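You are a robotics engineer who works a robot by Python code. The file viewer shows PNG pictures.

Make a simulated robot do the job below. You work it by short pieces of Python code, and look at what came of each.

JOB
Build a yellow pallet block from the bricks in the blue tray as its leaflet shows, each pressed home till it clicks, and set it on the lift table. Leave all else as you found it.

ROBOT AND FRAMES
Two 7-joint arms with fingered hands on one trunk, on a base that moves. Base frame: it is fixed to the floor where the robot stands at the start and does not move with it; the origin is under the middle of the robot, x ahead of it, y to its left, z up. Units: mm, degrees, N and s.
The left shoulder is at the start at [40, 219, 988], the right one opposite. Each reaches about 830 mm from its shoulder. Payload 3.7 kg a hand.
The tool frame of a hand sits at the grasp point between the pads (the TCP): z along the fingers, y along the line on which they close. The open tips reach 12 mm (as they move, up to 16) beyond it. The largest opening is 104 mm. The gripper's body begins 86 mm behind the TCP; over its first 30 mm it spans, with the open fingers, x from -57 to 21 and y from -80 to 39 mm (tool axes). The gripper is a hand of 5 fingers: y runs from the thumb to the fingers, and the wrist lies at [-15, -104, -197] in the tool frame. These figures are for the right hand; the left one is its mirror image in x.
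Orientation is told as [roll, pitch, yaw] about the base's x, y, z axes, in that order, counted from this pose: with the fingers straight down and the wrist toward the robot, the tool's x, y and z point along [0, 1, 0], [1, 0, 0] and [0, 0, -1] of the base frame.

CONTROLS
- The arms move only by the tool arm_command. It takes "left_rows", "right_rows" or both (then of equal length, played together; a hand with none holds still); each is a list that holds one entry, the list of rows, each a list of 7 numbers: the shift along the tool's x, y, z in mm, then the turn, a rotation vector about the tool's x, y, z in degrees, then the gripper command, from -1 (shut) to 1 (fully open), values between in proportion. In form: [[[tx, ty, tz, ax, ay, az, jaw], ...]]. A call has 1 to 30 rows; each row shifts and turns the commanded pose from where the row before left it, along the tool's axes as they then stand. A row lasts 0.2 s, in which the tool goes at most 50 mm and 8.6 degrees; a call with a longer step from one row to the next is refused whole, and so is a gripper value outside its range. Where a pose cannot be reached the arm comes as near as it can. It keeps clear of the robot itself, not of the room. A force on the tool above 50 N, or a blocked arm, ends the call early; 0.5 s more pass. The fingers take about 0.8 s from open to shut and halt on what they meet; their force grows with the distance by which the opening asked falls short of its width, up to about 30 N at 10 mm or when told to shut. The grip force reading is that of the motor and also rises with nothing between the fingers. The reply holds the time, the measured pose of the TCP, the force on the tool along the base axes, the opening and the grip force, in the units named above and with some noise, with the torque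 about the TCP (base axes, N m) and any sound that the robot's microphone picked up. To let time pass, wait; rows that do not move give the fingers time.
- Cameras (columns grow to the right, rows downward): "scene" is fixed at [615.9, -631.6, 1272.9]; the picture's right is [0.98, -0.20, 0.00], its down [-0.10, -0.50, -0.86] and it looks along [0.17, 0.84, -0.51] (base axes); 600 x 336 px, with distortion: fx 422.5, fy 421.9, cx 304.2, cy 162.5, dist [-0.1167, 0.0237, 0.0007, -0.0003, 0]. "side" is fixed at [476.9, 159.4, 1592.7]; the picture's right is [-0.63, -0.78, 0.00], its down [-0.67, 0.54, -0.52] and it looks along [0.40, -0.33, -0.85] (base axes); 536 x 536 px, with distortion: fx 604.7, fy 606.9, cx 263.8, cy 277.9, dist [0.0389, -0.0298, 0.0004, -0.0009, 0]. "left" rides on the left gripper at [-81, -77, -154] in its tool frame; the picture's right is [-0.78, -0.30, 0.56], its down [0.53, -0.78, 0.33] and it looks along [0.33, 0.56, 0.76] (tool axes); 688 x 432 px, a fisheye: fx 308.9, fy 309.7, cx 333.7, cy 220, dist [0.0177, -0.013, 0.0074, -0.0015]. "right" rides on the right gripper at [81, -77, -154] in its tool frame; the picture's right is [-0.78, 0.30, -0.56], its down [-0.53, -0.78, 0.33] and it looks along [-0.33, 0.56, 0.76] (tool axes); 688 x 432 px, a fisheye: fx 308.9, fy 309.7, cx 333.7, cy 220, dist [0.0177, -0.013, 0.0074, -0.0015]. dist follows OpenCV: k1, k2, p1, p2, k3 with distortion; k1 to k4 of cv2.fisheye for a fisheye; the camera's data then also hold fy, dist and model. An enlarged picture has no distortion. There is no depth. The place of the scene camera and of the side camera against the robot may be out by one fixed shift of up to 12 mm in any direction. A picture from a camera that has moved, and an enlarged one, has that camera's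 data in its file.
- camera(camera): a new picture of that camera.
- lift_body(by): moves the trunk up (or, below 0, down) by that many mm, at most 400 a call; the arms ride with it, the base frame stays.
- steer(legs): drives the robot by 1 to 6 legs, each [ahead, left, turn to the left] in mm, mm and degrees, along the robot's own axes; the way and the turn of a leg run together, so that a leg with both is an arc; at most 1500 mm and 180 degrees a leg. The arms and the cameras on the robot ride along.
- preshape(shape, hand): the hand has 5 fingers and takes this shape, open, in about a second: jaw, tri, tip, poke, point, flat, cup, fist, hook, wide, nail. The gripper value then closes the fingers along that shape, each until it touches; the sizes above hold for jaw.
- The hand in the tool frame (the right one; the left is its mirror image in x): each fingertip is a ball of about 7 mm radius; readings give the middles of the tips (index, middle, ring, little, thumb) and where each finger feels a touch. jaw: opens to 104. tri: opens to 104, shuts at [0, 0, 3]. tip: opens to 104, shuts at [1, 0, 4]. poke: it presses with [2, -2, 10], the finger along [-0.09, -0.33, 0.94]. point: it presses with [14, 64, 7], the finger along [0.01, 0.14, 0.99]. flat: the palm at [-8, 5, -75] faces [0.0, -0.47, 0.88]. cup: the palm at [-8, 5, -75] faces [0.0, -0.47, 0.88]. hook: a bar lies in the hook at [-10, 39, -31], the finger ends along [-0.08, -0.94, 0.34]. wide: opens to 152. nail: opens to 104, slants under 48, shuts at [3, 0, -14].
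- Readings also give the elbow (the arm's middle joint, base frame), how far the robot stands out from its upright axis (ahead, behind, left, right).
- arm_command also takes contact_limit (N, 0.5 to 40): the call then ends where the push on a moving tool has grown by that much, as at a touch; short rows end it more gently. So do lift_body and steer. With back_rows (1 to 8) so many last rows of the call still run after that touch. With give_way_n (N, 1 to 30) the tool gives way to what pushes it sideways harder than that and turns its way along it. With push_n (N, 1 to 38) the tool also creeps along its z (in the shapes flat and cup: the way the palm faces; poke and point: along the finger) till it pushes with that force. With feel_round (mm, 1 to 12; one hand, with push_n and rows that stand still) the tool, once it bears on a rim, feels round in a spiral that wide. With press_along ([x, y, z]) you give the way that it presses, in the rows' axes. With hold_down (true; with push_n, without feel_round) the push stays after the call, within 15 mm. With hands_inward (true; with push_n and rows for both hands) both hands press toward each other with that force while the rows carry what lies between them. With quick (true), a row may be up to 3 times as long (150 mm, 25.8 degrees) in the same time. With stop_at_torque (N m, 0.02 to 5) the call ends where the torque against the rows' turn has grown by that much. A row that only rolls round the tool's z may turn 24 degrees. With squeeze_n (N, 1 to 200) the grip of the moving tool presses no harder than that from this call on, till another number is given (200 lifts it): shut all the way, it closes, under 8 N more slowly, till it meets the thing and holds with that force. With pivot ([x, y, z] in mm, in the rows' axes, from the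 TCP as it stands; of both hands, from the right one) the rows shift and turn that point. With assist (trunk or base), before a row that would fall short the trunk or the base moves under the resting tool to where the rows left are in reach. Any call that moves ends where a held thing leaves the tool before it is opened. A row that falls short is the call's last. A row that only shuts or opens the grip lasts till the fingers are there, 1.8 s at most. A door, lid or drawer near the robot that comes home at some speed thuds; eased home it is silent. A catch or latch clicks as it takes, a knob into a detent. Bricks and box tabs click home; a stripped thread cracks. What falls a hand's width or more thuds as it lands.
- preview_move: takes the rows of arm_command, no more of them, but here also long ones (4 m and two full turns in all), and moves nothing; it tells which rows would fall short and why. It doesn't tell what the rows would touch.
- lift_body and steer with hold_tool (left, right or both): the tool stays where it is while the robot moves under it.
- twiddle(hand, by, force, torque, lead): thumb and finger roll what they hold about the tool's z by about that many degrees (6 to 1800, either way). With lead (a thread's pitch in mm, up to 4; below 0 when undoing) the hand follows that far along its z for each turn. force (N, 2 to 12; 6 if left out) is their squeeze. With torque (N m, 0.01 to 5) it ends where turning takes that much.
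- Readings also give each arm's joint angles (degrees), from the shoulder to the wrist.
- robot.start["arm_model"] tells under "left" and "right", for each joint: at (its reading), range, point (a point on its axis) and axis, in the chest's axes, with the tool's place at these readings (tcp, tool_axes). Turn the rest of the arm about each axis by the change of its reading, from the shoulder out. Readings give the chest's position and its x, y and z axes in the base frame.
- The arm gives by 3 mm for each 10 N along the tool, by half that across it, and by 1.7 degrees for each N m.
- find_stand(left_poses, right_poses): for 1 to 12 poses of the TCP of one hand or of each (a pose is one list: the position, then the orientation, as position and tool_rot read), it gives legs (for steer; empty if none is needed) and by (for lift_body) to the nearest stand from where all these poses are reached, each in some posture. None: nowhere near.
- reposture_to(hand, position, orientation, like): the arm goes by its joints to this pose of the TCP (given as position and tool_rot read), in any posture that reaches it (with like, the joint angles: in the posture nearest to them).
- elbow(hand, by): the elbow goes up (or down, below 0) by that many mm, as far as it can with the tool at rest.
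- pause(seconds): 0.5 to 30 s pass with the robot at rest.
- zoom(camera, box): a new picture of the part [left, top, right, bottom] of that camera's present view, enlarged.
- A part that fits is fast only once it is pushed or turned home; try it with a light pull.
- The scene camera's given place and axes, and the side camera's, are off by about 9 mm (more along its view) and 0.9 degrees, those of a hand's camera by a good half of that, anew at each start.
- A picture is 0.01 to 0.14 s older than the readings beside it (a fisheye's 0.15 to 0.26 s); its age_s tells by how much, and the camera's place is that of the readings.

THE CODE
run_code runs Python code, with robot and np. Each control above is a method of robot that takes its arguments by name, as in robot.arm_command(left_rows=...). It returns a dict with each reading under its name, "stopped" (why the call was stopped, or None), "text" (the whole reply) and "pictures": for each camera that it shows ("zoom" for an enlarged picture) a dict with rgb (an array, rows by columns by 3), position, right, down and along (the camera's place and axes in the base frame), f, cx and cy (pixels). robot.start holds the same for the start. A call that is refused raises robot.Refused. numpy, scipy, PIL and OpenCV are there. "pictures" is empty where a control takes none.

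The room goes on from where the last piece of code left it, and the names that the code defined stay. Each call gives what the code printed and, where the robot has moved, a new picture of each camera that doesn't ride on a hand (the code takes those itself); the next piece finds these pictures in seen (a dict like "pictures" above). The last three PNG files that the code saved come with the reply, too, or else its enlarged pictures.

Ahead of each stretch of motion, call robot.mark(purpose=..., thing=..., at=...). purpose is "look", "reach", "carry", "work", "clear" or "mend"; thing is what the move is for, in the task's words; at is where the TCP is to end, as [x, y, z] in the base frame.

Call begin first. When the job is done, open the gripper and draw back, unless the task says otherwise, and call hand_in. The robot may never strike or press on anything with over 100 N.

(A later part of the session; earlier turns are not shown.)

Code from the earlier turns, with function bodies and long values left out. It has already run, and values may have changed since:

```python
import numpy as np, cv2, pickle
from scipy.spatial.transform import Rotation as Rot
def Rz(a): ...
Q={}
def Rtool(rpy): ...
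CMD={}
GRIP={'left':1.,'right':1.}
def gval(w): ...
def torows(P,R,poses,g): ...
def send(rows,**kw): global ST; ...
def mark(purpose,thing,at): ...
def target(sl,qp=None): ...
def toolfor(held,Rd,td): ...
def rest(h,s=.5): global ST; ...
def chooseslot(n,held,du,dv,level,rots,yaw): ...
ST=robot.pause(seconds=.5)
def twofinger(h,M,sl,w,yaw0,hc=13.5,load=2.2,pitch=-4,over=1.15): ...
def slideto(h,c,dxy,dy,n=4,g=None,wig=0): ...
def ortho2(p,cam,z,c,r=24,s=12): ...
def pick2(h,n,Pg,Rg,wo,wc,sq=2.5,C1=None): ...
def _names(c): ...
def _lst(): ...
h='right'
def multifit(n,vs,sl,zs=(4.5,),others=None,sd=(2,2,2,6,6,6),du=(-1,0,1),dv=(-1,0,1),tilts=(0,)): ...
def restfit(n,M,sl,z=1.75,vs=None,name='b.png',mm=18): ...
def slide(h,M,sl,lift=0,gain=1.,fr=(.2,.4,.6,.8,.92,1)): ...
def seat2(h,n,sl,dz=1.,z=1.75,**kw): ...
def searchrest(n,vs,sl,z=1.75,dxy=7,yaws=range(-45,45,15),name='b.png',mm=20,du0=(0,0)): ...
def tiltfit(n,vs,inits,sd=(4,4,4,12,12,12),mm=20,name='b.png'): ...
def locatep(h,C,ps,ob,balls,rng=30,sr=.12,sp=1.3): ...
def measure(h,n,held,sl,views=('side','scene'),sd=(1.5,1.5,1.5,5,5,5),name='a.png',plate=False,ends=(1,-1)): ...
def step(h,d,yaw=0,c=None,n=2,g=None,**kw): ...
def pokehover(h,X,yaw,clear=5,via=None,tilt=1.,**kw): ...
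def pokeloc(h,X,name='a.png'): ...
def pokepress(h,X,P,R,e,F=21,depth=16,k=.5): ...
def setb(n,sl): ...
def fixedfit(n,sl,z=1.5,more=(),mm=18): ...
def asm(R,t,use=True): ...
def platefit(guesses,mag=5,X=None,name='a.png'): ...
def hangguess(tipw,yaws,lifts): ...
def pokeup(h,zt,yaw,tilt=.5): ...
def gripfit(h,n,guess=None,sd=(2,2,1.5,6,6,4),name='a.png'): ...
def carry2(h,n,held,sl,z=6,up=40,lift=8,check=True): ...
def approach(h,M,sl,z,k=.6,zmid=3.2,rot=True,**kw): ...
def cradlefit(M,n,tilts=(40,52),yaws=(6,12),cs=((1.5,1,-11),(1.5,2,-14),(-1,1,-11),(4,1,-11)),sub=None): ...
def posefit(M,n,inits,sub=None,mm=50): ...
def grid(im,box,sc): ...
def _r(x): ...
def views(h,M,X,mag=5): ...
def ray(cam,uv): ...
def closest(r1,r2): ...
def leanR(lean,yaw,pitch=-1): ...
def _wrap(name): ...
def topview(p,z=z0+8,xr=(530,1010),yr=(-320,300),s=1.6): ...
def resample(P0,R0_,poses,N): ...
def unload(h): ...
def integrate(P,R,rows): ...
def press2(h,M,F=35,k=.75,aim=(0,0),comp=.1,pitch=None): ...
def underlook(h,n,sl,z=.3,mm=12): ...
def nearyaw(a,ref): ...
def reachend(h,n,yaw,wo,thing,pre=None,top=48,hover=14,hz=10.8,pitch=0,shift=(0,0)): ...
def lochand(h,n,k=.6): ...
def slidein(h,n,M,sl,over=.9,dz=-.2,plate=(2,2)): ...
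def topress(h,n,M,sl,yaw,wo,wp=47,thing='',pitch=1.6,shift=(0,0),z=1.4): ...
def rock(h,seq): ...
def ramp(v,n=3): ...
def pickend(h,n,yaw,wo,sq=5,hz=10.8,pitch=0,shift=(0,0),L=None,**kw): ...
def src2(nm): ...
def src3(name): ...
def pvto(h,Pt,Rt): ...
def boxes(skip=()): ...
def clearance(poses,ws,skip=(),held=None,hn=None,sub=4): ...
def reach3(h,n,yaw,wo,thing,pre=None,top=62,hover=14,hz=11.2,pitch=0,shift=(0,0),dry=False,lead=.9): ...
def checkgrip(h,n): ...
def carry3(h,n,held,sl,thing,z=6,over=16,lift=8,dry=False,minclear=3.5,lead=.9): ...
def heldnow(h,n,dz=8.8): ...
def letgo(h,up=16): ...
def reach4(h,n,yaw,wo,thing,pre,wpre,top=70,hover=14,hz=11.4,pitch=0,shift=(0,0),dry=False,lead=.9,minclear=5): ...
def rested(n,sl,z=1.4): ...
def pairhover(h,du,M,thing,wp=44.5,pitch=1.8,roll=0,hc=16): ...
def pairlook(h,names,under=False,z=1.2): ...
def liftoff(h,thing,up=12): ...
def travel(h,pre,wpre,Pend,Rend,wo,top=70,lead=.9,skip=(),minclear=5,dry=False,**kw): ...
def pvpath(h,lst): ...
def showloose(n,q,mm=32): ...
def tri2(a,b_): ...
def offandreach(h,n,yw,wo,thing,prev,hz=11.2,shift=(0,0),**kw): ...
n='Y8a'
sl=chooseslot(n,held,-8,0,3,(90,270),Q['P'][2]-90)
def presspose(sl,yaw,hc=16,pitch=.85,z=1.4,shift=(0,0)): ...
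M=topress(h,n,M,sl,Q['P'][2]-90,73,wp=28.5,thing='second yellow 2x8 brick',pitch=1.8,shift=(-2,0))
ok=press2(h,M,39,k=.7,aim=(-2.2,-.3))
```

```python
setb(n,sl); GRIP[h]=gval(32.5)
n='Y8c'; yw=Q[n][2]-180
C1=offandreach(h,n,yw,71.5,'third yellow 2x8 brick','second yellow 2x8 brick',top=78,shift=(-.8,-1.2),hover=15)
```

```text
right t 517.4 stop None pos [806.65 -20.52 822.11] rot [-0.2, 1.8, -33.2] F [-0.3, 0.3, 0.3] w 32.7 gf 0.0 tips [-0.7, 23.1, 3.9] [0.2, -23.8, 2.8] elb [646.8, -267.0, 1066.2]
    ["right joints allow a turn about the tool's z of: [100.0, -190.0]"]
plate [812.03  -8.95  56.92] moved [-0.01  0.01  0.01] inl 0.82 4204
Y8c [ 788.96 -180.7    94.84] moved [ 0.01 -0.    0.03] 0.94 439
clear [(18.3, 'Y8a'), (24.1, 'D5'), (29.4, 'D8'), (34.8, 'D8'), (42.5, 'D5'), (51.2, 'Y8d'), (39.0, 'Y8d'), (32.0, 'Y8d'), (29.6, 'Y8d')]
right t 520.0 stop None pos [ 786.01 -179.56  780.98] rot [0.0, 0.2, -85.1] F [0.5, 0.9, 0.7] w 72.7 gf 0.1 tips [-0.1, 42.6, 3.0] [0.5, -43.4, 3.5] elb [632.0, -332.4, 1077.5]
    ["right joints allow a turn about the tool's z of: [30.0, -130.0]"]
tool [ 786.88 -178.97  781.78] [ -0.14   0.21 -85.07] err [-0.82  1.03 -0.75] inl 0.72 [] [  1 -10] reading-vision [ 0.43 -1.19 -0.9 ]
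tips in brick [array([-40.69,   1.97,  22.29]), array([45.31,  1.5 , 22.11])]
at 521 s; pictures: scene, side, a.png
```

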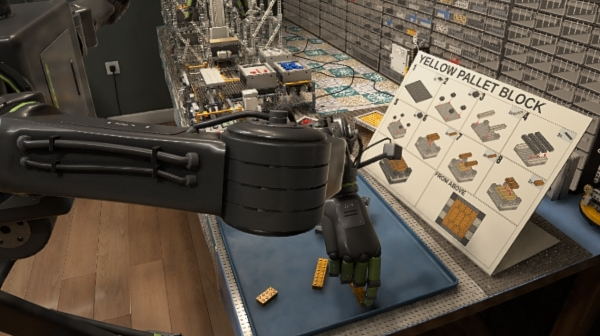

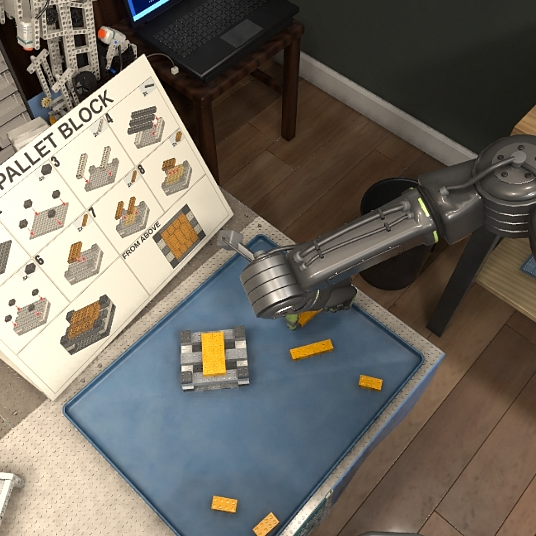

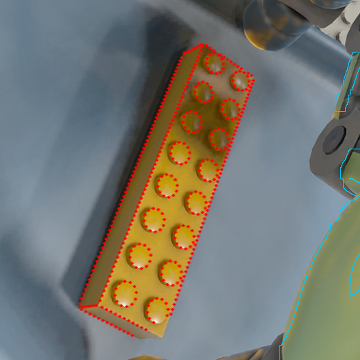

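```python
held=pickend(h,n,yw,71.5,hz=11.6,shift=(-.3,-1.2)); held=(held[0],held[1]+[1.2,0,0]); print(held[1])
assert ST[h+'_gripper_force']>3.5 and 57<ST[h+'_gripper_width']<68
sl=chooseslot(n,held,24,0,3,(90,270),Q['P'][2]-90)
carry3(h,n,held,sl,'third yellow 2x8 brick',over=17,z=15.5,minclear=3)
M=measure(h,n,held,sl,sd=(2,2,2,6,6,6),plate=(2,2))
```

```text
right t 523.3 stop None pos [ 787.52 -182.37  768.98] rot [0.2, -0.1, -85.0] F [0.7, -1.0, 3.7] w 61.8 gf 5.0 tips [-0.2, 38.0, 3.9] [0.2, -37.1, 3.7] elb [632.4, -328.1, 1069.5]
    ['left_mean force: [0.18, 0.0, -0.06]', 'right_mean force: [0.13, -0.35, 2.24]', 'right_touch: [[1.2, 35.6, 6.4], -, -, -, [1.0, -33.6, 5.2]]', "right joints allow a turn about the tool's z of: [30.0, -120.0]"]
right t 523.8 stop None pos [ 787.52 -182.47  768.98] rot [0.2, 0.0, -85.0] F [1.1, -0.3, 2.9] w 61.6 gf 5.0 tips [-0.2, 38.0, 3.9] [0.2, -37.1, 3.7] elb [632.4, -328.1, 1069.5]
    ['left_mean force: [0.31, -0.12, -0.01]', 'right_mean force: [0.21, -0.72, 3.17]', 'right_touch: [[1.4, 35.4, 5.7], -, -, -, [2.2, -34.0, 4.2]]']
[ 1.2   0.45 12.6 ]
clear [(31.3, 'Y8d'), (35.5, 'Y8d'), (44.1, 'D5'), (25.2, 'D5'), (21.4, 'D5'), (20.6, 'D5'), (17.1, 'Y8a'), (10.8, 'Y8b'), (4.2, 'D4')]
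right t 526.3 stop None pos [823.83  12.39 815.6 ] rot [0.2, 0.1, -32.7] F [0.4, 0.3, 0.1] w 61.7 gf 5.1 tips [-0.1, 36.8, 4.1] [0.2, -37.1, 3.7] elb [649.0, -224.0, 1102.6]
    ['right_touch: [[-0.6, 31.8, 3.5], -, -, -, [0.4, -31.0, 3.3]]', "right joints allow a turn about the tool's z of: [70.0, -80.0]"]
plate [811.99  -8.9   57.02] moved [-0.04  0.05  0.1 ] inl 0.8 3777
tool [823.33  12.23 816.38] [  0.18   0.05 -32.62] err [-0.74  1.87 -0.04] read-vis [ 0.5  -0.04 -0.69] inl 0.74 3361 [0.07 0.06 0.05]
brick off (u,v,z) [ 0.77  1.61 15.84] rot [ 0.06 -0.02  0.43] (plate axes) inl 0.74 [('right', 217, 366), ('right', 267, 366), ('scene', 343, 347)] sd [0.01 0.02 0.02 0.11 0.08 0.04] slip [-0.25 -0.28  0.38  0.05 -0.06  0.28]
   tips in brick [array([-36.4 ,   1.  ,   8.12]), array([37.5 ,  0.61,  8.5 ])] F [-0.38, 0.17, -0.16]
at 527 s; pictures: scene, side, a.png
```

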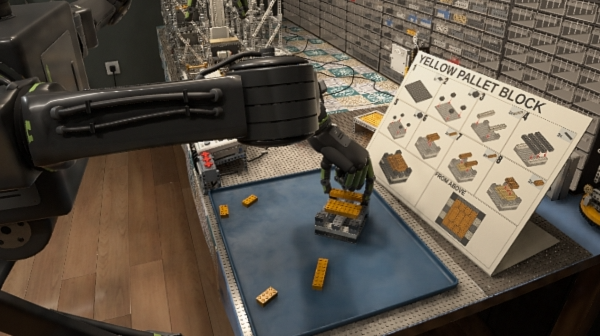

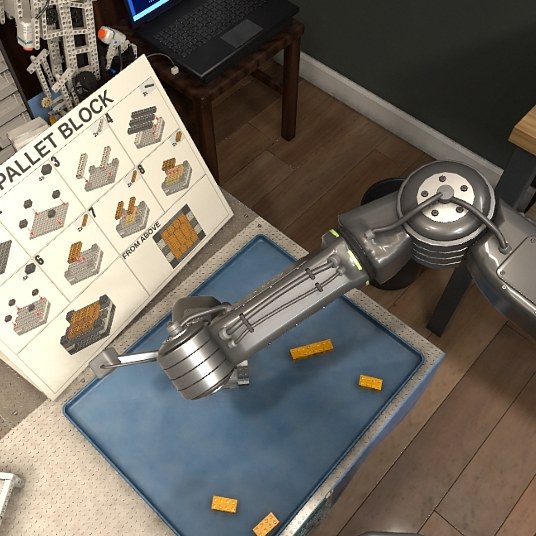

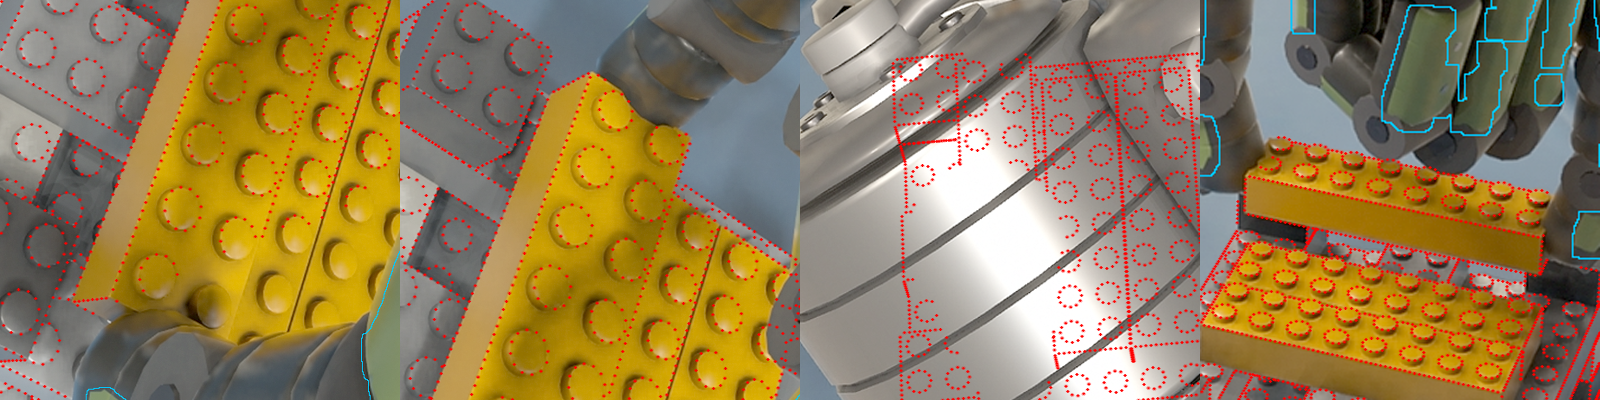

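```python
r=approach(h,M,(sl[0],sl[1]+[-.25,0,0]),8.4,k=.65,zmid=12.4)
M=measure(h,n,M['held'],sl,views=('scene',),sd=(1.5,1.5,1.5,4,4,3),plate=(1.5,1.5))
```

```text
right t 528.2 stop None pos [824.33  10.48 809.3 ] rot [0.2, 0.0, -33.4] F [-0.1, 0.6, 0.5] w 61.7 gf 4.7 tips [-0.1, 36.8, 4.1] [0.2, -37.1, 3.7] elb [650.4, -219.6, 1099.8]
    ['right_touch: [[-0.7, 32.0, 4.9], -, -, -, [-0.1, -31.5, 3.5]]', "right joints allow a turn about the tool's z of: [70.0, -80.0]"]
plate [811.98  -8.92  57.01] moved [-0.01 -0.02 -0.01] inl 0.78 3684
tool [824.18   9.66 810.03] [  0.13   0.03 -33.2 ] err [ 0.07 -0.85  1.09] read-vis [ 0.25  0.82 -0.73] inl 0.78 3225 [0.07 0.06 0.04]
brick off (u,v,z) [-1.3  -0.61  9.28] rot [ 0.02  2.21 -0.08] (plate axes) inl 0.74 [('right', 224, 365), ('right', 265, 365), ('scene', 271, 281)] sd [0.01 0.02 0.02 0.11 0.08 0.04] slip [-0.04 -0.23 -0.21 -1.84  1.18  0.06]
   tips in brick [array([-36.31,   0.97,   8.29]), array([37.59,  0.51,  8.71])] F [-0.15, -0.3, -0.14]
at 529 s; pictures: scene, side, a.png
```

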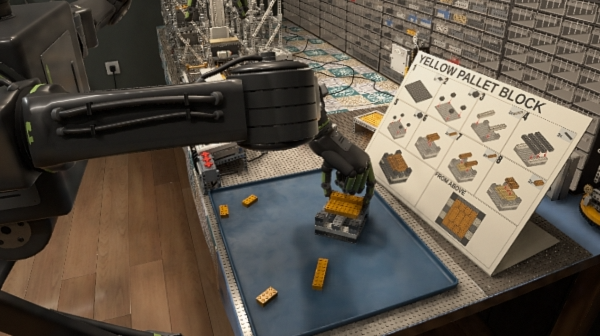

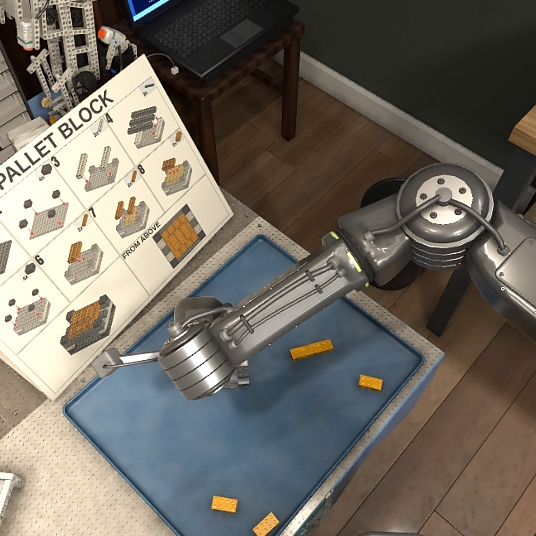

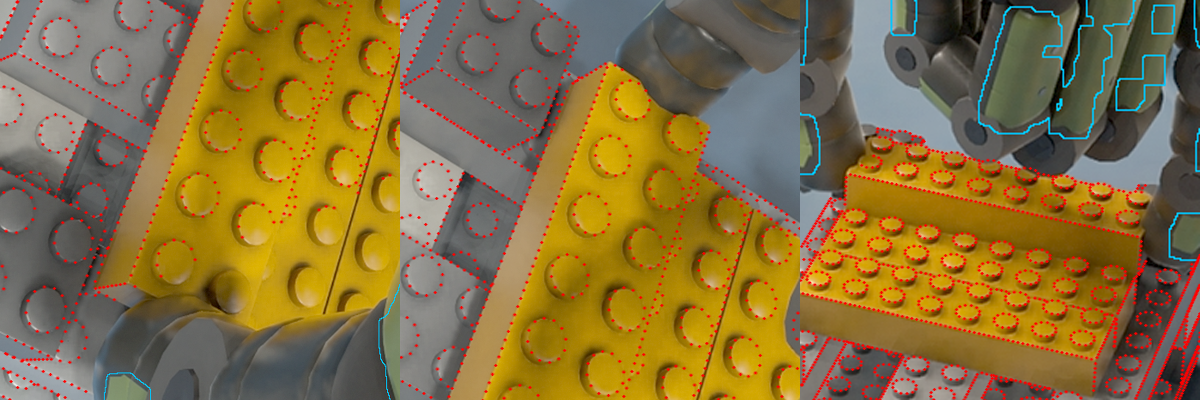

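```python
P,R=CMD[h]; Rp=Rz(Q['P'][2])
poses=[(P+Rp@np.array(d),R) for d in ([.5,.3,-.5],[1.2,.5,-.8],[1.5,.5,-1.3],[1.4,.5,-2.3])]
r=send({h:torows(P,R,poses,GRIP[h])}); CMD[h]=poses[-1]; rest(h)
M=measure(h,n,M['held'],sl,views=('scene',),sd=(1.5,1.5,1.5,6,6,3),plate=(1.5,1.5))
```

```text
right t 529.8 stop None pos [825.53  10.08 807.1 ] rot [0.3, -0.1, -33.4] F [0.6, 1.1, 2.1] w 61.7 gf 5.0 tips [-0.1, 36.8, 4.1] [0.2, -37.1, 3.7] elb [650.4, -221.2, 1094.9]
    ['right_touch: [[0.5, 32.1, 3.2], -, -, -, [0.1, -30.8, 3.2]]', "right joints allow a turn about the tool's z of: [70.0, -80.0]"]
plate [811.97  -8.91  57.02] moved [-0.01  0.01  0.  ] inl 0.79 3644
tool [825.08  11.09 807.73] [  0.17  -0.04 -33.2 ] err [ 0.62 -0.87  1.09] read-vis [ 0.26 -1.01 -0.83] inl 0.76 3172 [0.07 0.06 0.04]
brick off (u,v,z) [-0.81 -0.63  7.62] rot [ 0.04 13.84 -0.02] (plate axes) inl 0.76 [('right', 248, 348), ('right', 294, 348), ('scene', 271, 276)] sd [0.01 0.02 0.02 0.1  0.08 0.03] slip [-0.1  -0.21  0.5  -9.74  6.43  0.05]
   tips in brick [array([-36.27,   1.35,   7.63]), array([37.63,  0.89,  8.06])] F [1.11, 0.53, 1.9]
at 530 s; pictures: scene, side, a.png
```

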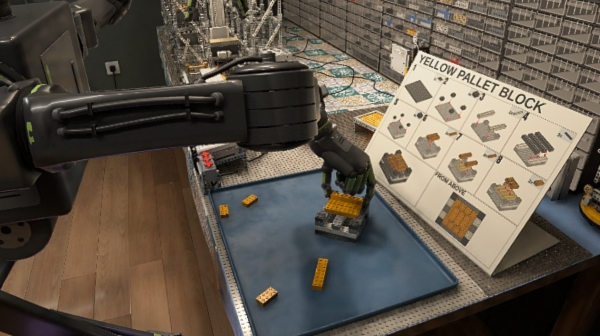

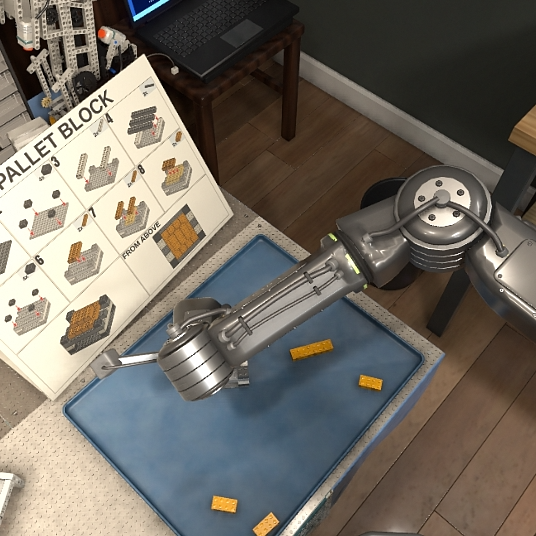

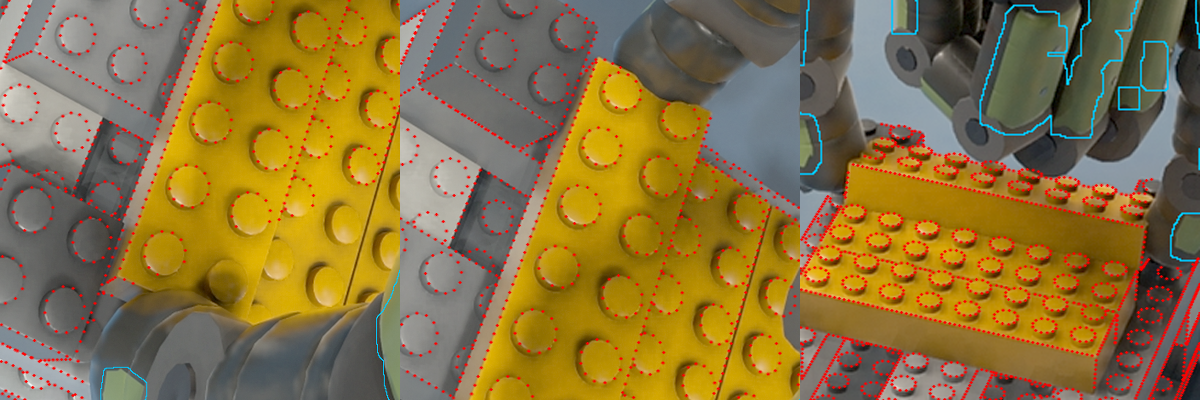

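```python
def brickpath(h,M,sl,seq,k=(.7,.7,1.),**kw):
    """seq: (du,dv,z,tilt about v) of the held brick relative to its slot"""
    P0,R0_=CMD[h]; e=(M['P']-P0)*np.array(k); Rp=Rz(Q['P'][2]); Rd,td=target(sl); poses=[]
    for du,dv,z,tl in seq:
        Rb=Rp@Rot.from_euler('y',tl,degrees=True).as_matrix()@Rp.T@Rd
        Pt,Rt=toolfor(M['held'],Rb,td+Rp@[du,dv,z]); poses.append((Pt-e,Rt@M['R'].T@R0_))
    rows=torows(P0,R0_,poses,GRIP[h]); pv=robot.preview_move(**{h+'_rows':[rows]})['text']; assert pv.startswith('every'),pv
    r=send({h:rows},**kw); CMD[h]=(poses[-1][0]+e,poses[-1][1]); rest(h); return r
mark('mend','third yellow 2x8 brick',CMD[h][0])
r=brickpath(h,M,sl,[(-.8,-.4,8.5,12),(-.6,-.2,9.0,8),(-.3,0,9.2,5),(-.1,0,9.1,4)])
M=measure(h,n,M['held'],sl,views=('scene',),sd=(1.5,1.5,1.5,6,6,3),plate=(2,2))
```

```text
right t 531.4 stop None pos [824.34   8.08 807.8 ] rot [9.9, 0.0, -33.3] F [0.6, -0.9, -0.5] w 61.7 gf 5.5 tips [-0.1, 36.8, 4.1] [0.2, -37.1, 3.7] elb [649.8, -253.4, 1094.6]
    ['right_touch: [[-0.2, 32.1, 4.1], -, -, -, [0.4, -30.6, 2.9]]', "right joints allow a turn about the tool's z of: [90.0, -100.0]"]
plate [812.02  -8.92  56.89] moved [ 0.05 -0.01 -0.13] inl 0.78 3813
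tool [823.93   9.31 808.86] [  9.86   0.03 -33.37] err [ 0.1  -1.03 -0.3 ] read-vis [ 0.41 -1.02 -1.16] inl 0.76 3366 [0.07 0.07 0.04]
brick off (u,v,z) [ 0.3  -0.47  8.5 ] rot [ 0.05 -6.76 -0.07] (plate axes) inl 0.74 [('right', 240, 349), ('right', 272, 349), ('scene', 179, 286)] sd [0.02 0.03 0.04 0.11 0.1  0.04] slip [ 0.13  0.33 -0.32  9.12 -5.99 -0.02]
   tips in brick [array([-36.34,   1.1 ,   8.17]), array([37.56,  0.57,  8.54])] F [-0.06, -0.69, 0.31]
at 532 s; pictures: scene, side, a.png
```

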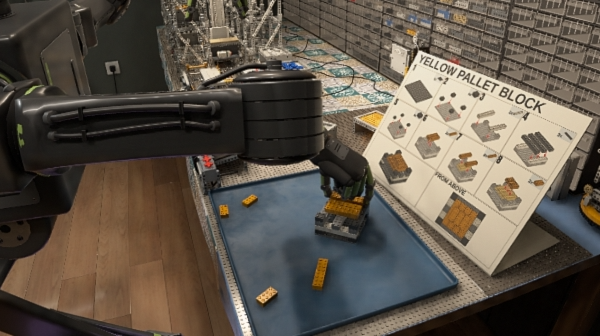

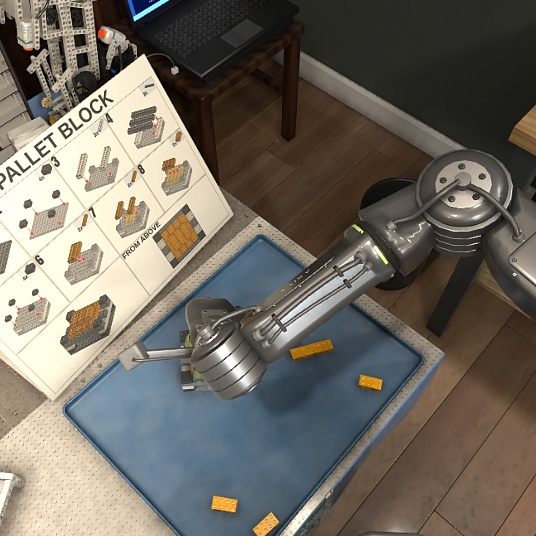

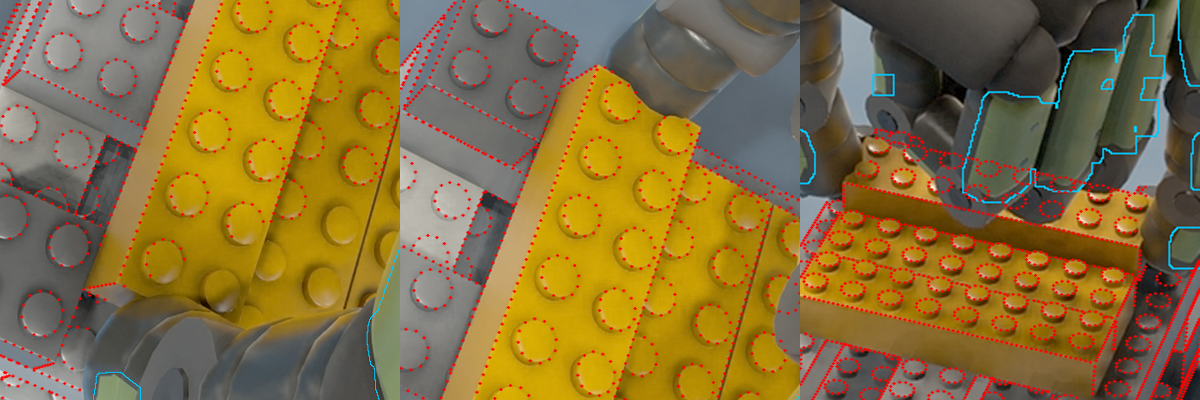

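```python
mark('carry','third yellow 2x8 brick',CMD[h][0]-[0,0,7])
r=brickpath(h,M,sl,[(-.3,-.1,8.3,-6),(-.4,0,7.7,-4),(-.3,0,6.6,-2),(-.1,0,5,-.5),(0,0,3.5,0)],k=(.85,.85,1.),contact_limit=4)
M=measure(h,n,M['held'],sl,views=('scene',),sd=(1.5,1.5,2.5,8,8,3),plate=(2,2))
```

```text
right t 533.3 stop None pos [824.14   9.48 802.6 ] rot [3.0, 0.0, -33.2] F [-0.2, 0.6, 1.3] w 61.7 gf 5.2 tips [-0.1, 36.8, 4.1] [0.2, -37.1, 3.7] elb [648.3, -229.1, 1094.9]
    ['right_touch: [[-0.5, 31.4, 3.8], -, -, -, [-0.5, -30.9, 3.4]]', "right joints allow a turn about the tool's z of: [80.0, -80.0]"]
plate [812.09  -8.74  56.96] moved [0.07 0.18 0.07] inl 0.78 3620
tool [823.    11.31 803.  ] [  2.98   0.05 -33.13] err [-1.15  0.8  -1.07] read-vis [ 1.04 -1.73 -0.4 ] inl 0.75 3148 [0.07 0.06 0.04]
brick off (u,v,z) [-0.26  1.3   2.33] rot [-0.03  0.55  0.02] (plate axes) inl 0.74 [('right', 240, 335), ('right', 277, 335), ('scene', 229, 267)] sd [0.01 0.02 0.03 0.1  0.09 0.04] slip [ 0.01 -0.07 -0.1  -0.42  0.14 -0.08]
   tips in brick [array([-36.3 ,   1.02,   8.19]), array([37.59,  0.6 ,  8.7 ])] F [-0.08, 0.18, -0.25]
at 534 s; pictures: scene, side, a.png
```

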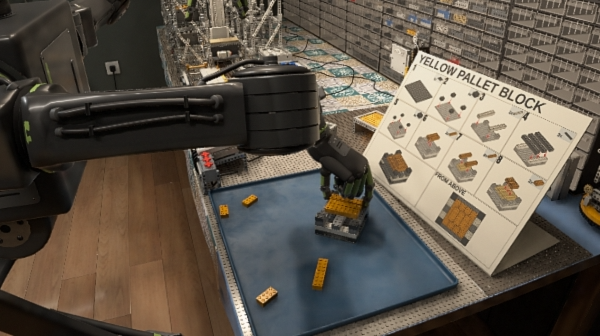

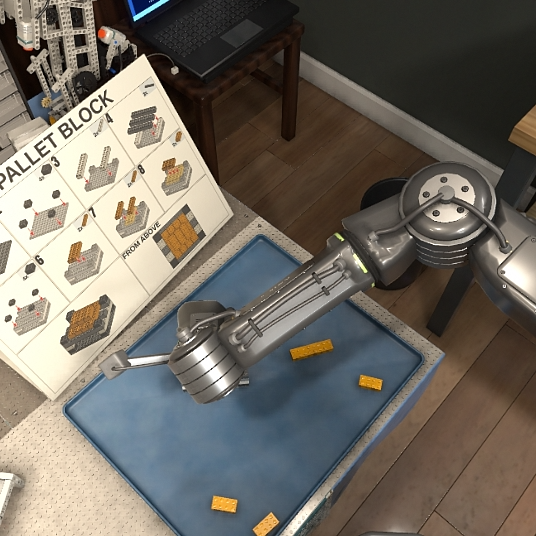

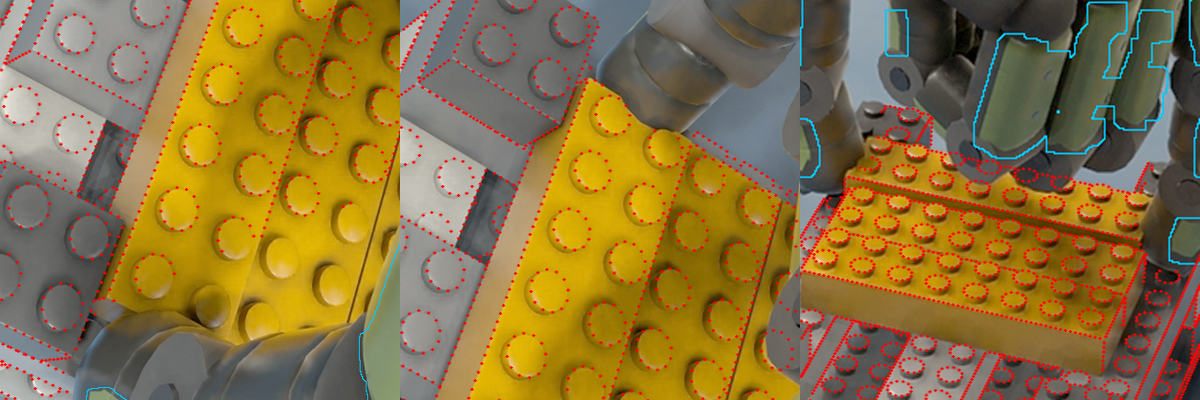

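```python
P,R=CMD[h]; Rp=Rz(Q['P'][2])
poses=[(P+Rp@np.array(d),R) for d in ([.3,-.5,-1.],[.5,-1.2,-1.5],[.5,-1.8,-1.7])]
r=send({h:torows(P,R,poses,GRIP[h])}); CMD[h]=poses[-1]; rest(h)
M=measure(h,n,M['held'],sl,views=('scene',),sd=(1.5,1.5,1.5,3,3,3),plate=(2,2))
```

```text
right t 534.8 stop None pos [824.84   9.58 800.4 ] rot [3.1, 0.0, -33.4] F [-0.7, 0.1, 0.8] w 61.7 gf 5.3 tips [-0.1, 36.8, 4.1] [-0.1, -38.0, 2.9] elb [649.0, -229.5, 1095.7]
    ['right_touch: [[0.6, 31.5, 3.8], -, -, -, [-0.1, -32.6, 3.3]]', "right joints allow a turn about the tool's z of: [80.0, -80.0]"]
plate [812.96  -9.66  56.77] moved [ 0.87 -0.91 -0.19] inl 0.77 3652
tool [825.61   9.65 801.57] [  3.01   0.05 -33.19] err [-0.32 -0.3  -0.81] read-vis [-0.77 -0.17 -1.17] inl 0.76 3119 [0.06 0.06 0.04]
brick off (u,v,z) [-0.04 -0.09  1.35] rot [-0.05  0.48  0.05] (plate axes) inl 0.73 [('right', 244, 339), ('right', 279, 339), ('scene', 239, 282)] sd [0.01 0.02 0.03 0.1  0.09 0.04] slip [-0.4   0.13  0.45  0.01 -0.04 -0.1 ]
   tips in brick [array([-36.71,   0.84,   7.72]), array([38.08,  0.9 ,  9.05])] F [-0.97, 0.12, 2.01]
at 535 s; pictures: scene, side, a.png
```

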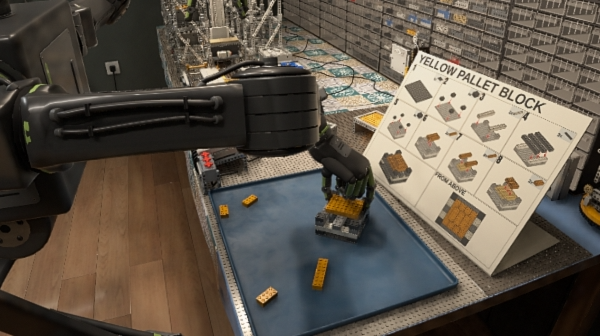

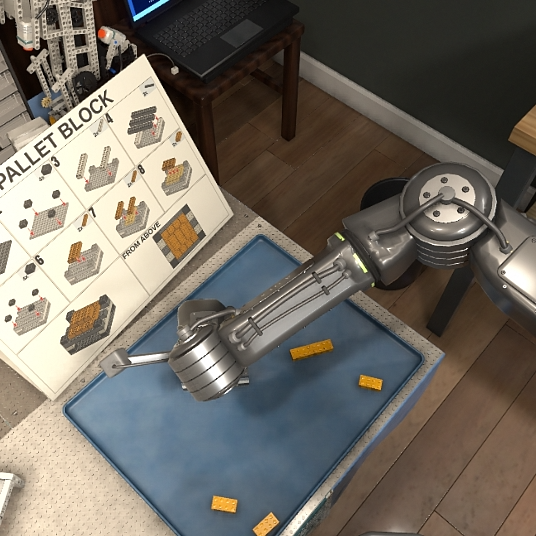

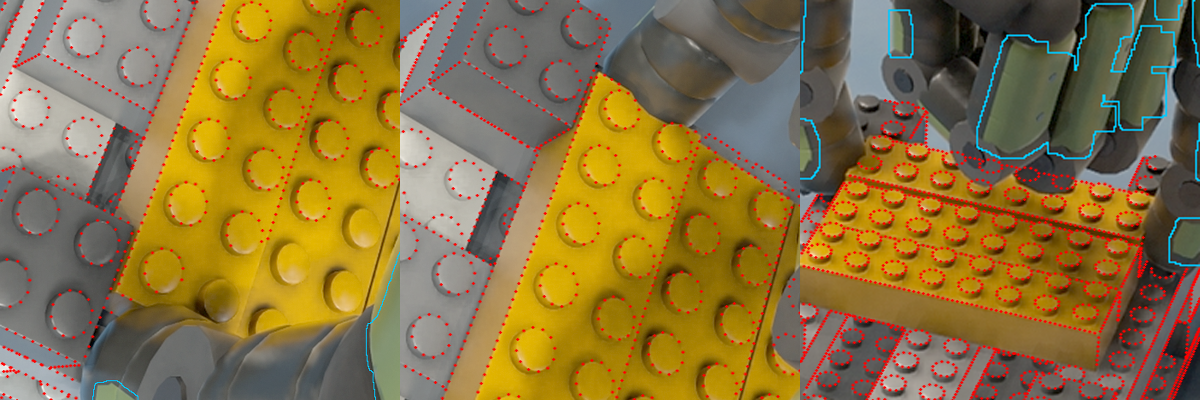

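```python
M=topress(h,n,M,sl,Q['P'][2]-90,73,wp=29,thing='third yellow 2x8 brick',pitch=1.8,shift=(-2,0))
```

```text
right t 537.8 stop None pos [826.63   9.09 817.7 ] rot [-0.3, 1.9, -33.3] F [0.5, -1.2, -0.8] w 32.1 gf 12.3 tips [0.5, 15.8, 2.8] [0.2, -19.5, 2.2] elb [648.4, -229.3, 1104.3]
    ["right joints allow a turn about the tool's z of: [70.0, -80.0]"]
plate [812.96  -9.66  56.79] moved [-0.01 -0.    0.03] inl 0.81 4124
tool [825.33   8.93 819.22] [ -0.26   1.91 -33.15] err [-0.12  0.4   0.4 ] read-vis [ 1.    0.26 -1.42] inl 0.78 4088 [0.06 0.06 0.04]
brick off (u,v,z) [-0.03 -0.03  1.36] rot [-0.    0.42  0.04] (plate axes) inl 0.76 [('right', 264, 334), ('right', 244, 334), ('scene', 305, 315)] sd [0.01 0.02 0.03 0.12 0.09 0.04] slip [ 0.23 -0.34 -0.43 -0.2  -0.01 -0.03]
   tips in brick [array([-20.77,   2.33,  24.22]), array([22.76,  2.96, 26.78])] F [-0.01, 0.22, -0.13]
at 539 s; pictures: scene, side, a.png
```

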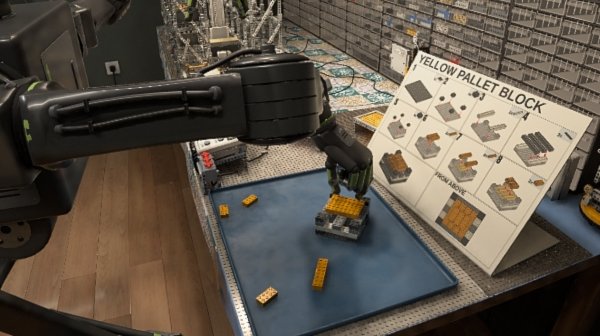

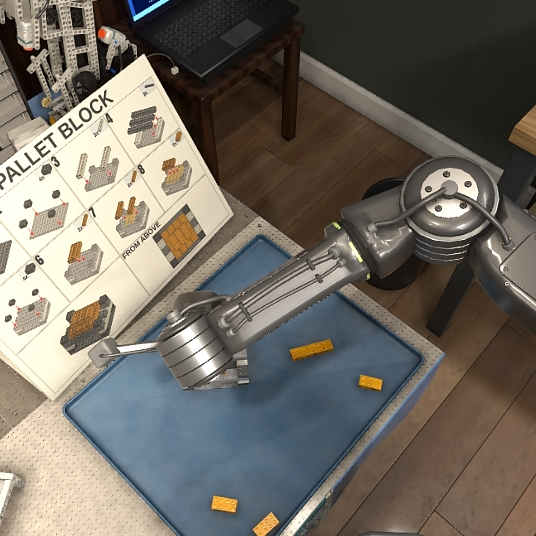

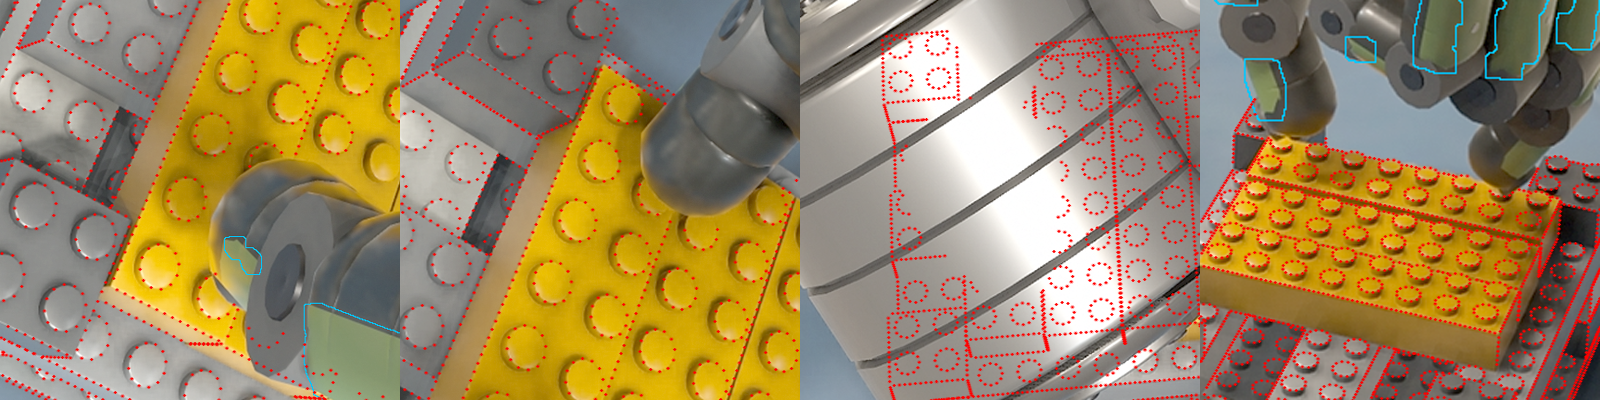

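```python
ok=press2(h,M,39,k=.7,aim=(-2.0,-.3)); print(ok)
M2=underlook(h,n,sl,z=.4)
```

```text
>>> arm_command heard: click
right t 540.9 stop None pos [826.13   7.99 809.5 ] rot [1.1, 0.3, -33.3] F [1.5, -0.7, 41.9] w 31.6 gf 7.5 tips [-0.3, 20.0, 3.0] [0.4, -21.7, 2.4] elb [647.0, -223.7, 1096.0]
    ['right_touch: [[2.5, 21.0, 11.0], -, -, -, [0.6, -25.3, 10.8]]', "right joints allow a turn about the tool's z of: [70.0, -80.0]", 'heard: click']
F uvz [ 0.24 -1.64 41.9 ] T [-0.22 -0.16  0.02]
True
plate [812.93  -9.68  56.78] moved [-0.03 -0.02 -0.01] inl 0.81 3674
tool [826.9    8.17 809.84] [  1.08   0.46 -33.37] err [0.76 0.19 0.34] read-vis [-0.76 -0.19 -0.34] inl 0.78 3805 [0.06 0.06 0.04]
brick off (u,v,z) [-0.03 -0.06 -0.08] rot [0.14 0.17 0.04] (plate axes) inl 0.7 [('right', 196, 252), ('right', 188, 252), ('scene', 173, 185)] sd [0.02 0.03 0.04 0.13 0.11 0.06] slip [-0.67 -0.27 -0.82 -0.17  0.03  0.17]
   tips in brick [array([-21.77,   1.75,  18.47]), array([19.92,  0.92, 19.32])] F None
at 541 s; pictures: scene, side, a.png, b.png
```

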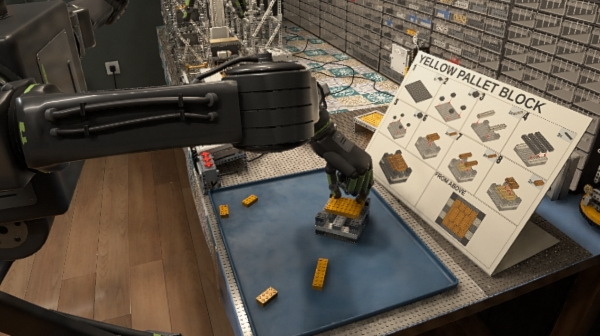

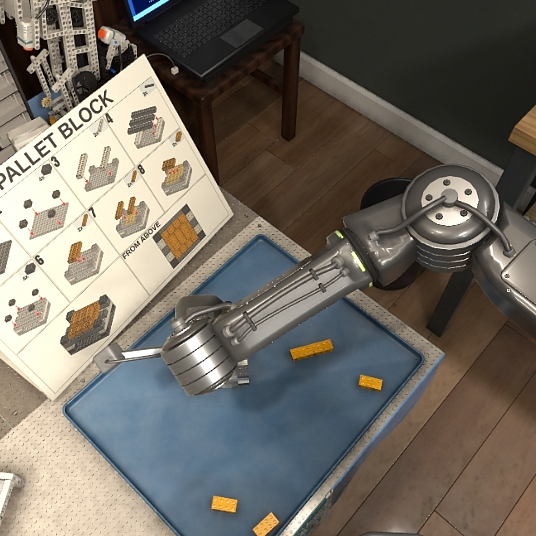

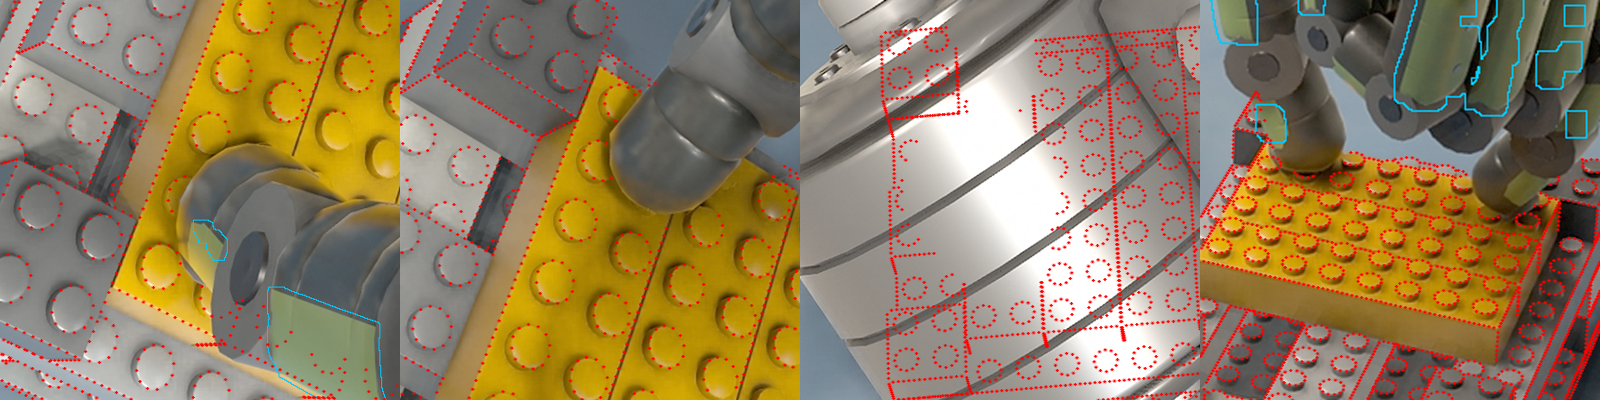

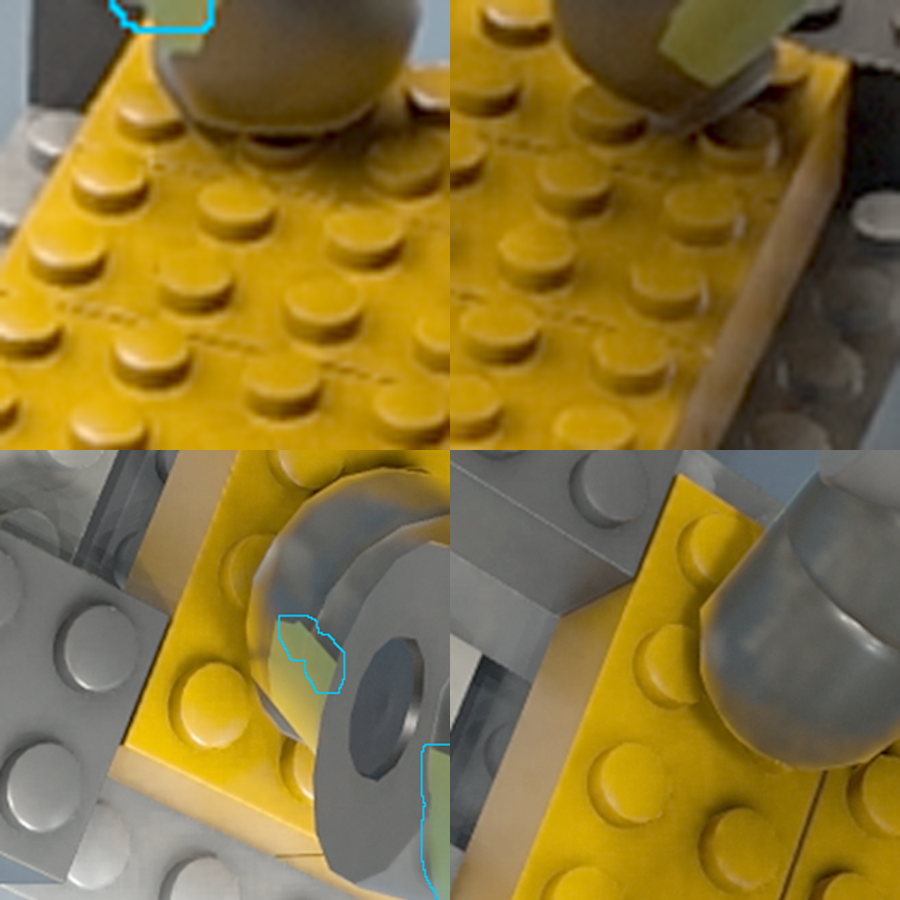

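```python
setb(n,sl); GRIP[h]=gval(33)
n='Y8d'; yw=Q[n][2]
C1=offandreach(h,n,yw,73,'fourth yellow 2x8 brick','third yellow 2x8 brick',top=78,shift=(0,1.2),hover=15)
```

```text
right t 542.1 stop None pos [824.33   6.49 820.3 ] rot [-0.2, 2.0, -33.2] F [0.0, 0.1, -0.1] w 34.4 gf 0.1 tips [-0.6, 23.8, 3.8] [-0.2, -23.7, 3.5] elb [649.2, -227.0, 1106.2]
    ["right joints allow a turn about the tool's z of: [70.0, -80.0]"]
plate [812.93  -9.63  56.82] moved [-0.    0.05  0.04] inl 0.82 4174
Y8d [ 738.18 -134.96   67.65] moved [ 0.02  0.01 -0.01] 0.9 810
clear [(16.7, 'Y8c'), (20.7, 'Y8c'), (25.9, 'Y8b'), (27.4, 'Y8a'), (27.9, 'Y8a'), (27.6, 'D5'), (26.6, 'D5'), (25.3, 'D5'), (25.1, 'D5'), (27.4, 'D5'), (33.2, 'D5'), (40.6, 'D5'), (44.9, 'G1'), (44.4, 'G1'), (43.4, 'G1')]
right t 545.6 stop None pos [ 736.47 -136.9   781.73] rot [0.2, 0.1, 67.7] F [-1.0, 0.0, 0.7] w 73.6 gf 0.0 tips [-0.3, 43.1, 3.4] [0.4, -44.5, 3.1] elb [560.0, -457.3, 1115.4]
    ["right joints allow a turn about the tool's z of: [0.0, 0.0]"]
tool [ 737.06 -135.43  782.06] [ 0.14  0.08 67.73] err [-0.01 -0.92 -0.47] inl 0.88 ['Y4a', 'Y4b'] [ 2 -7] reading-vision [ 0.01  0.12 -0.73]
tips in brick [array([42.24,  0.62, 22.27]), array([-45.36,   1.21,  22.69])]
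at 546 s; pictures: scene, side, a.png
```

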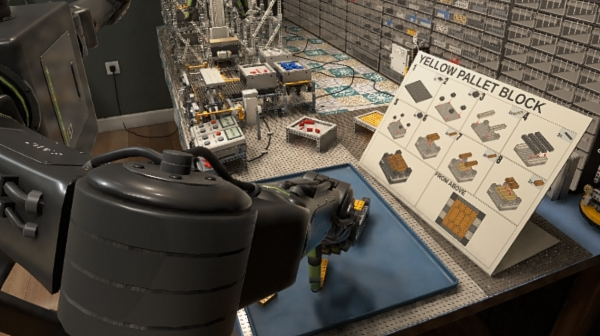

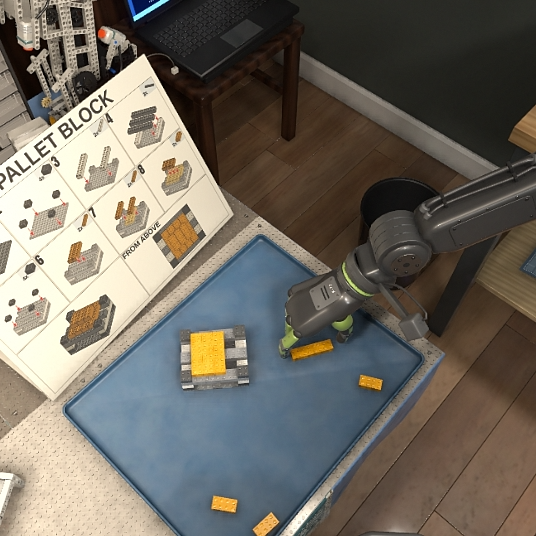

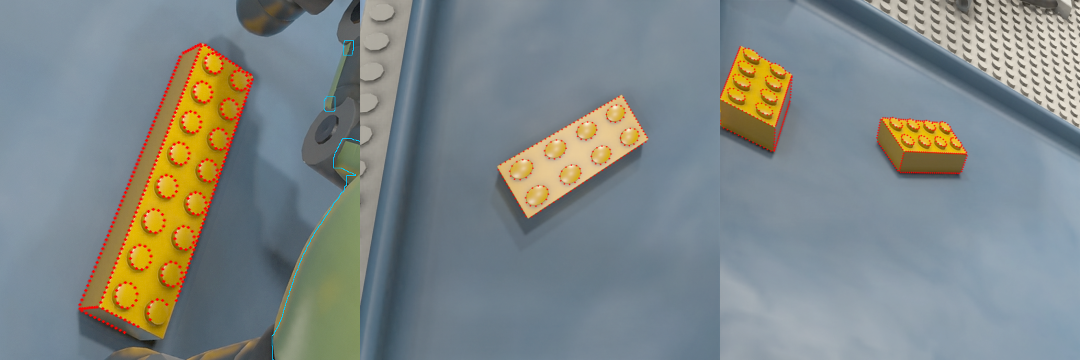

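```python
held=pickend(h,n,yw,73,hz=11.6,shift=(.4,1.2)); held=(held[0],held[1]+[-1.2,0,0]); print(held[1])
assert ST[h+'_gripper_force']>3.5 and 57<ST[h+'_gripper_width']<68
sl=chooseslot(n,held,-24,0,3,(90,270),Q['P'][2]-90)
carry3(h,n,held,sl,'fourth yellow 2x8 brick',over=17,z=15,minclear=3)
M=measure(h,n,held,sl,sd=(2,2,2,6,6,6),plate=(2,2))
```

```text
right t 548.9 stop None pos [ 737.58 -134.71  768.53] rot [0.1, 0.0, 67.6] F [1.1, 0.7, 2.4] w 61.5 gf 4.5 tips [-0.3, 38.0, 4.3] [-0.5, -37.0, 2.5] elb [559.7, -456.7, 1107.3]
    ['left_mean force: [0.06, -0.26, 0.1]', 'right_mean force: [0.57, 0.21, 1.04]', 'right_touch: [[1.4, 35.2, 5.9], -, -, -, [-0.1, -30.9, 3.3]]', "right joints allow a turn about the tool's z of: [0.0, 0.0]"]
right t 549.4 stop None pos [ 737.58 -134.71  768.53] rot [0.1, 0.0, 67.6] F [0.9, 1.0, 1.4] w 61.2 gf 5.0 tips [-0.3, 38.0, 4.3] [-0.5, -37.0, 2.5] elb [559.7, -456.7, 1107.3]
    ['left_mean force: [0.25, 0.06, -0.01]', 'right_mean force: [0.9, 0.34, 2.1]', 'right_touch: [[0.7, 36.1, 6.9], -, -, -, [0.3, -31.3, 3.0]]']
[-1.6  0.5 12.2]
clear [(46.7, 'G1'), (47.8, 'G1'), (49.2, 'D5'), (45.2, 'D5'), (39.0, 'D5'), (33.1, 'D5'), (28.2, 'D5'), (24.3, 'D5'), (21.4, 'D5'), (20.8, 'D5'), (19.5, 'D5'), (17.0, 'D5'), (12.4, 'D8'), (6.6, 'D5'), (3.7, 'Y8a')]
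right t 553.3 stop None pos [798.96 -27.43 815.01] rot [0.0, 0.0, -33.1] F [-0.4, 0.8, -0.5] w 61.7 gf 5.3 tips [-0.3, 38.0, 4.3] [-0.5, -37.0, 2.5] elb [646.4, -271.9, 1082.1]
    ['right_touch: [[0.7, 32.7, 3.2], -, -, -, [0.0, -31.2, 3.0]]', "right joints allow a turn about the tool's z of: [90.0, -90.0]"]
plate [812.95  -9.66  56.72] moved [ 0.02 -0.04 -0.1 ] inl 0.79 3904
tool [799.02 -28.15 815.33] [  0.07  -0.02 -33.04] err [-1.23 -0.04 -0.2 ] read-vis [-0.06  0.82  0.07] inl 0.69 3181 [0.06 0.06 0.04]
brick off (u,v,z) [ 0.3   0.56 14.3 ] rot [-0.46 -0.06  0.11] (plate axes) inl 0.74 [('right', 303, 370), ('right', 247, 370), ('scene', 333, 358)] sd [0.01 0.02 0.02 0.1  0.08 0.03] slip [ 0.87  0.6  -0.51 -0.19 -0.38 -0.14]
   tips in brick [array([37.12,  0.4 ,  8.12]), array([-37.86,   0.02,  10.5 ])] F [0.16, -0.74, 0.09]
at 554 s; pictures: scene, side, a.png
```

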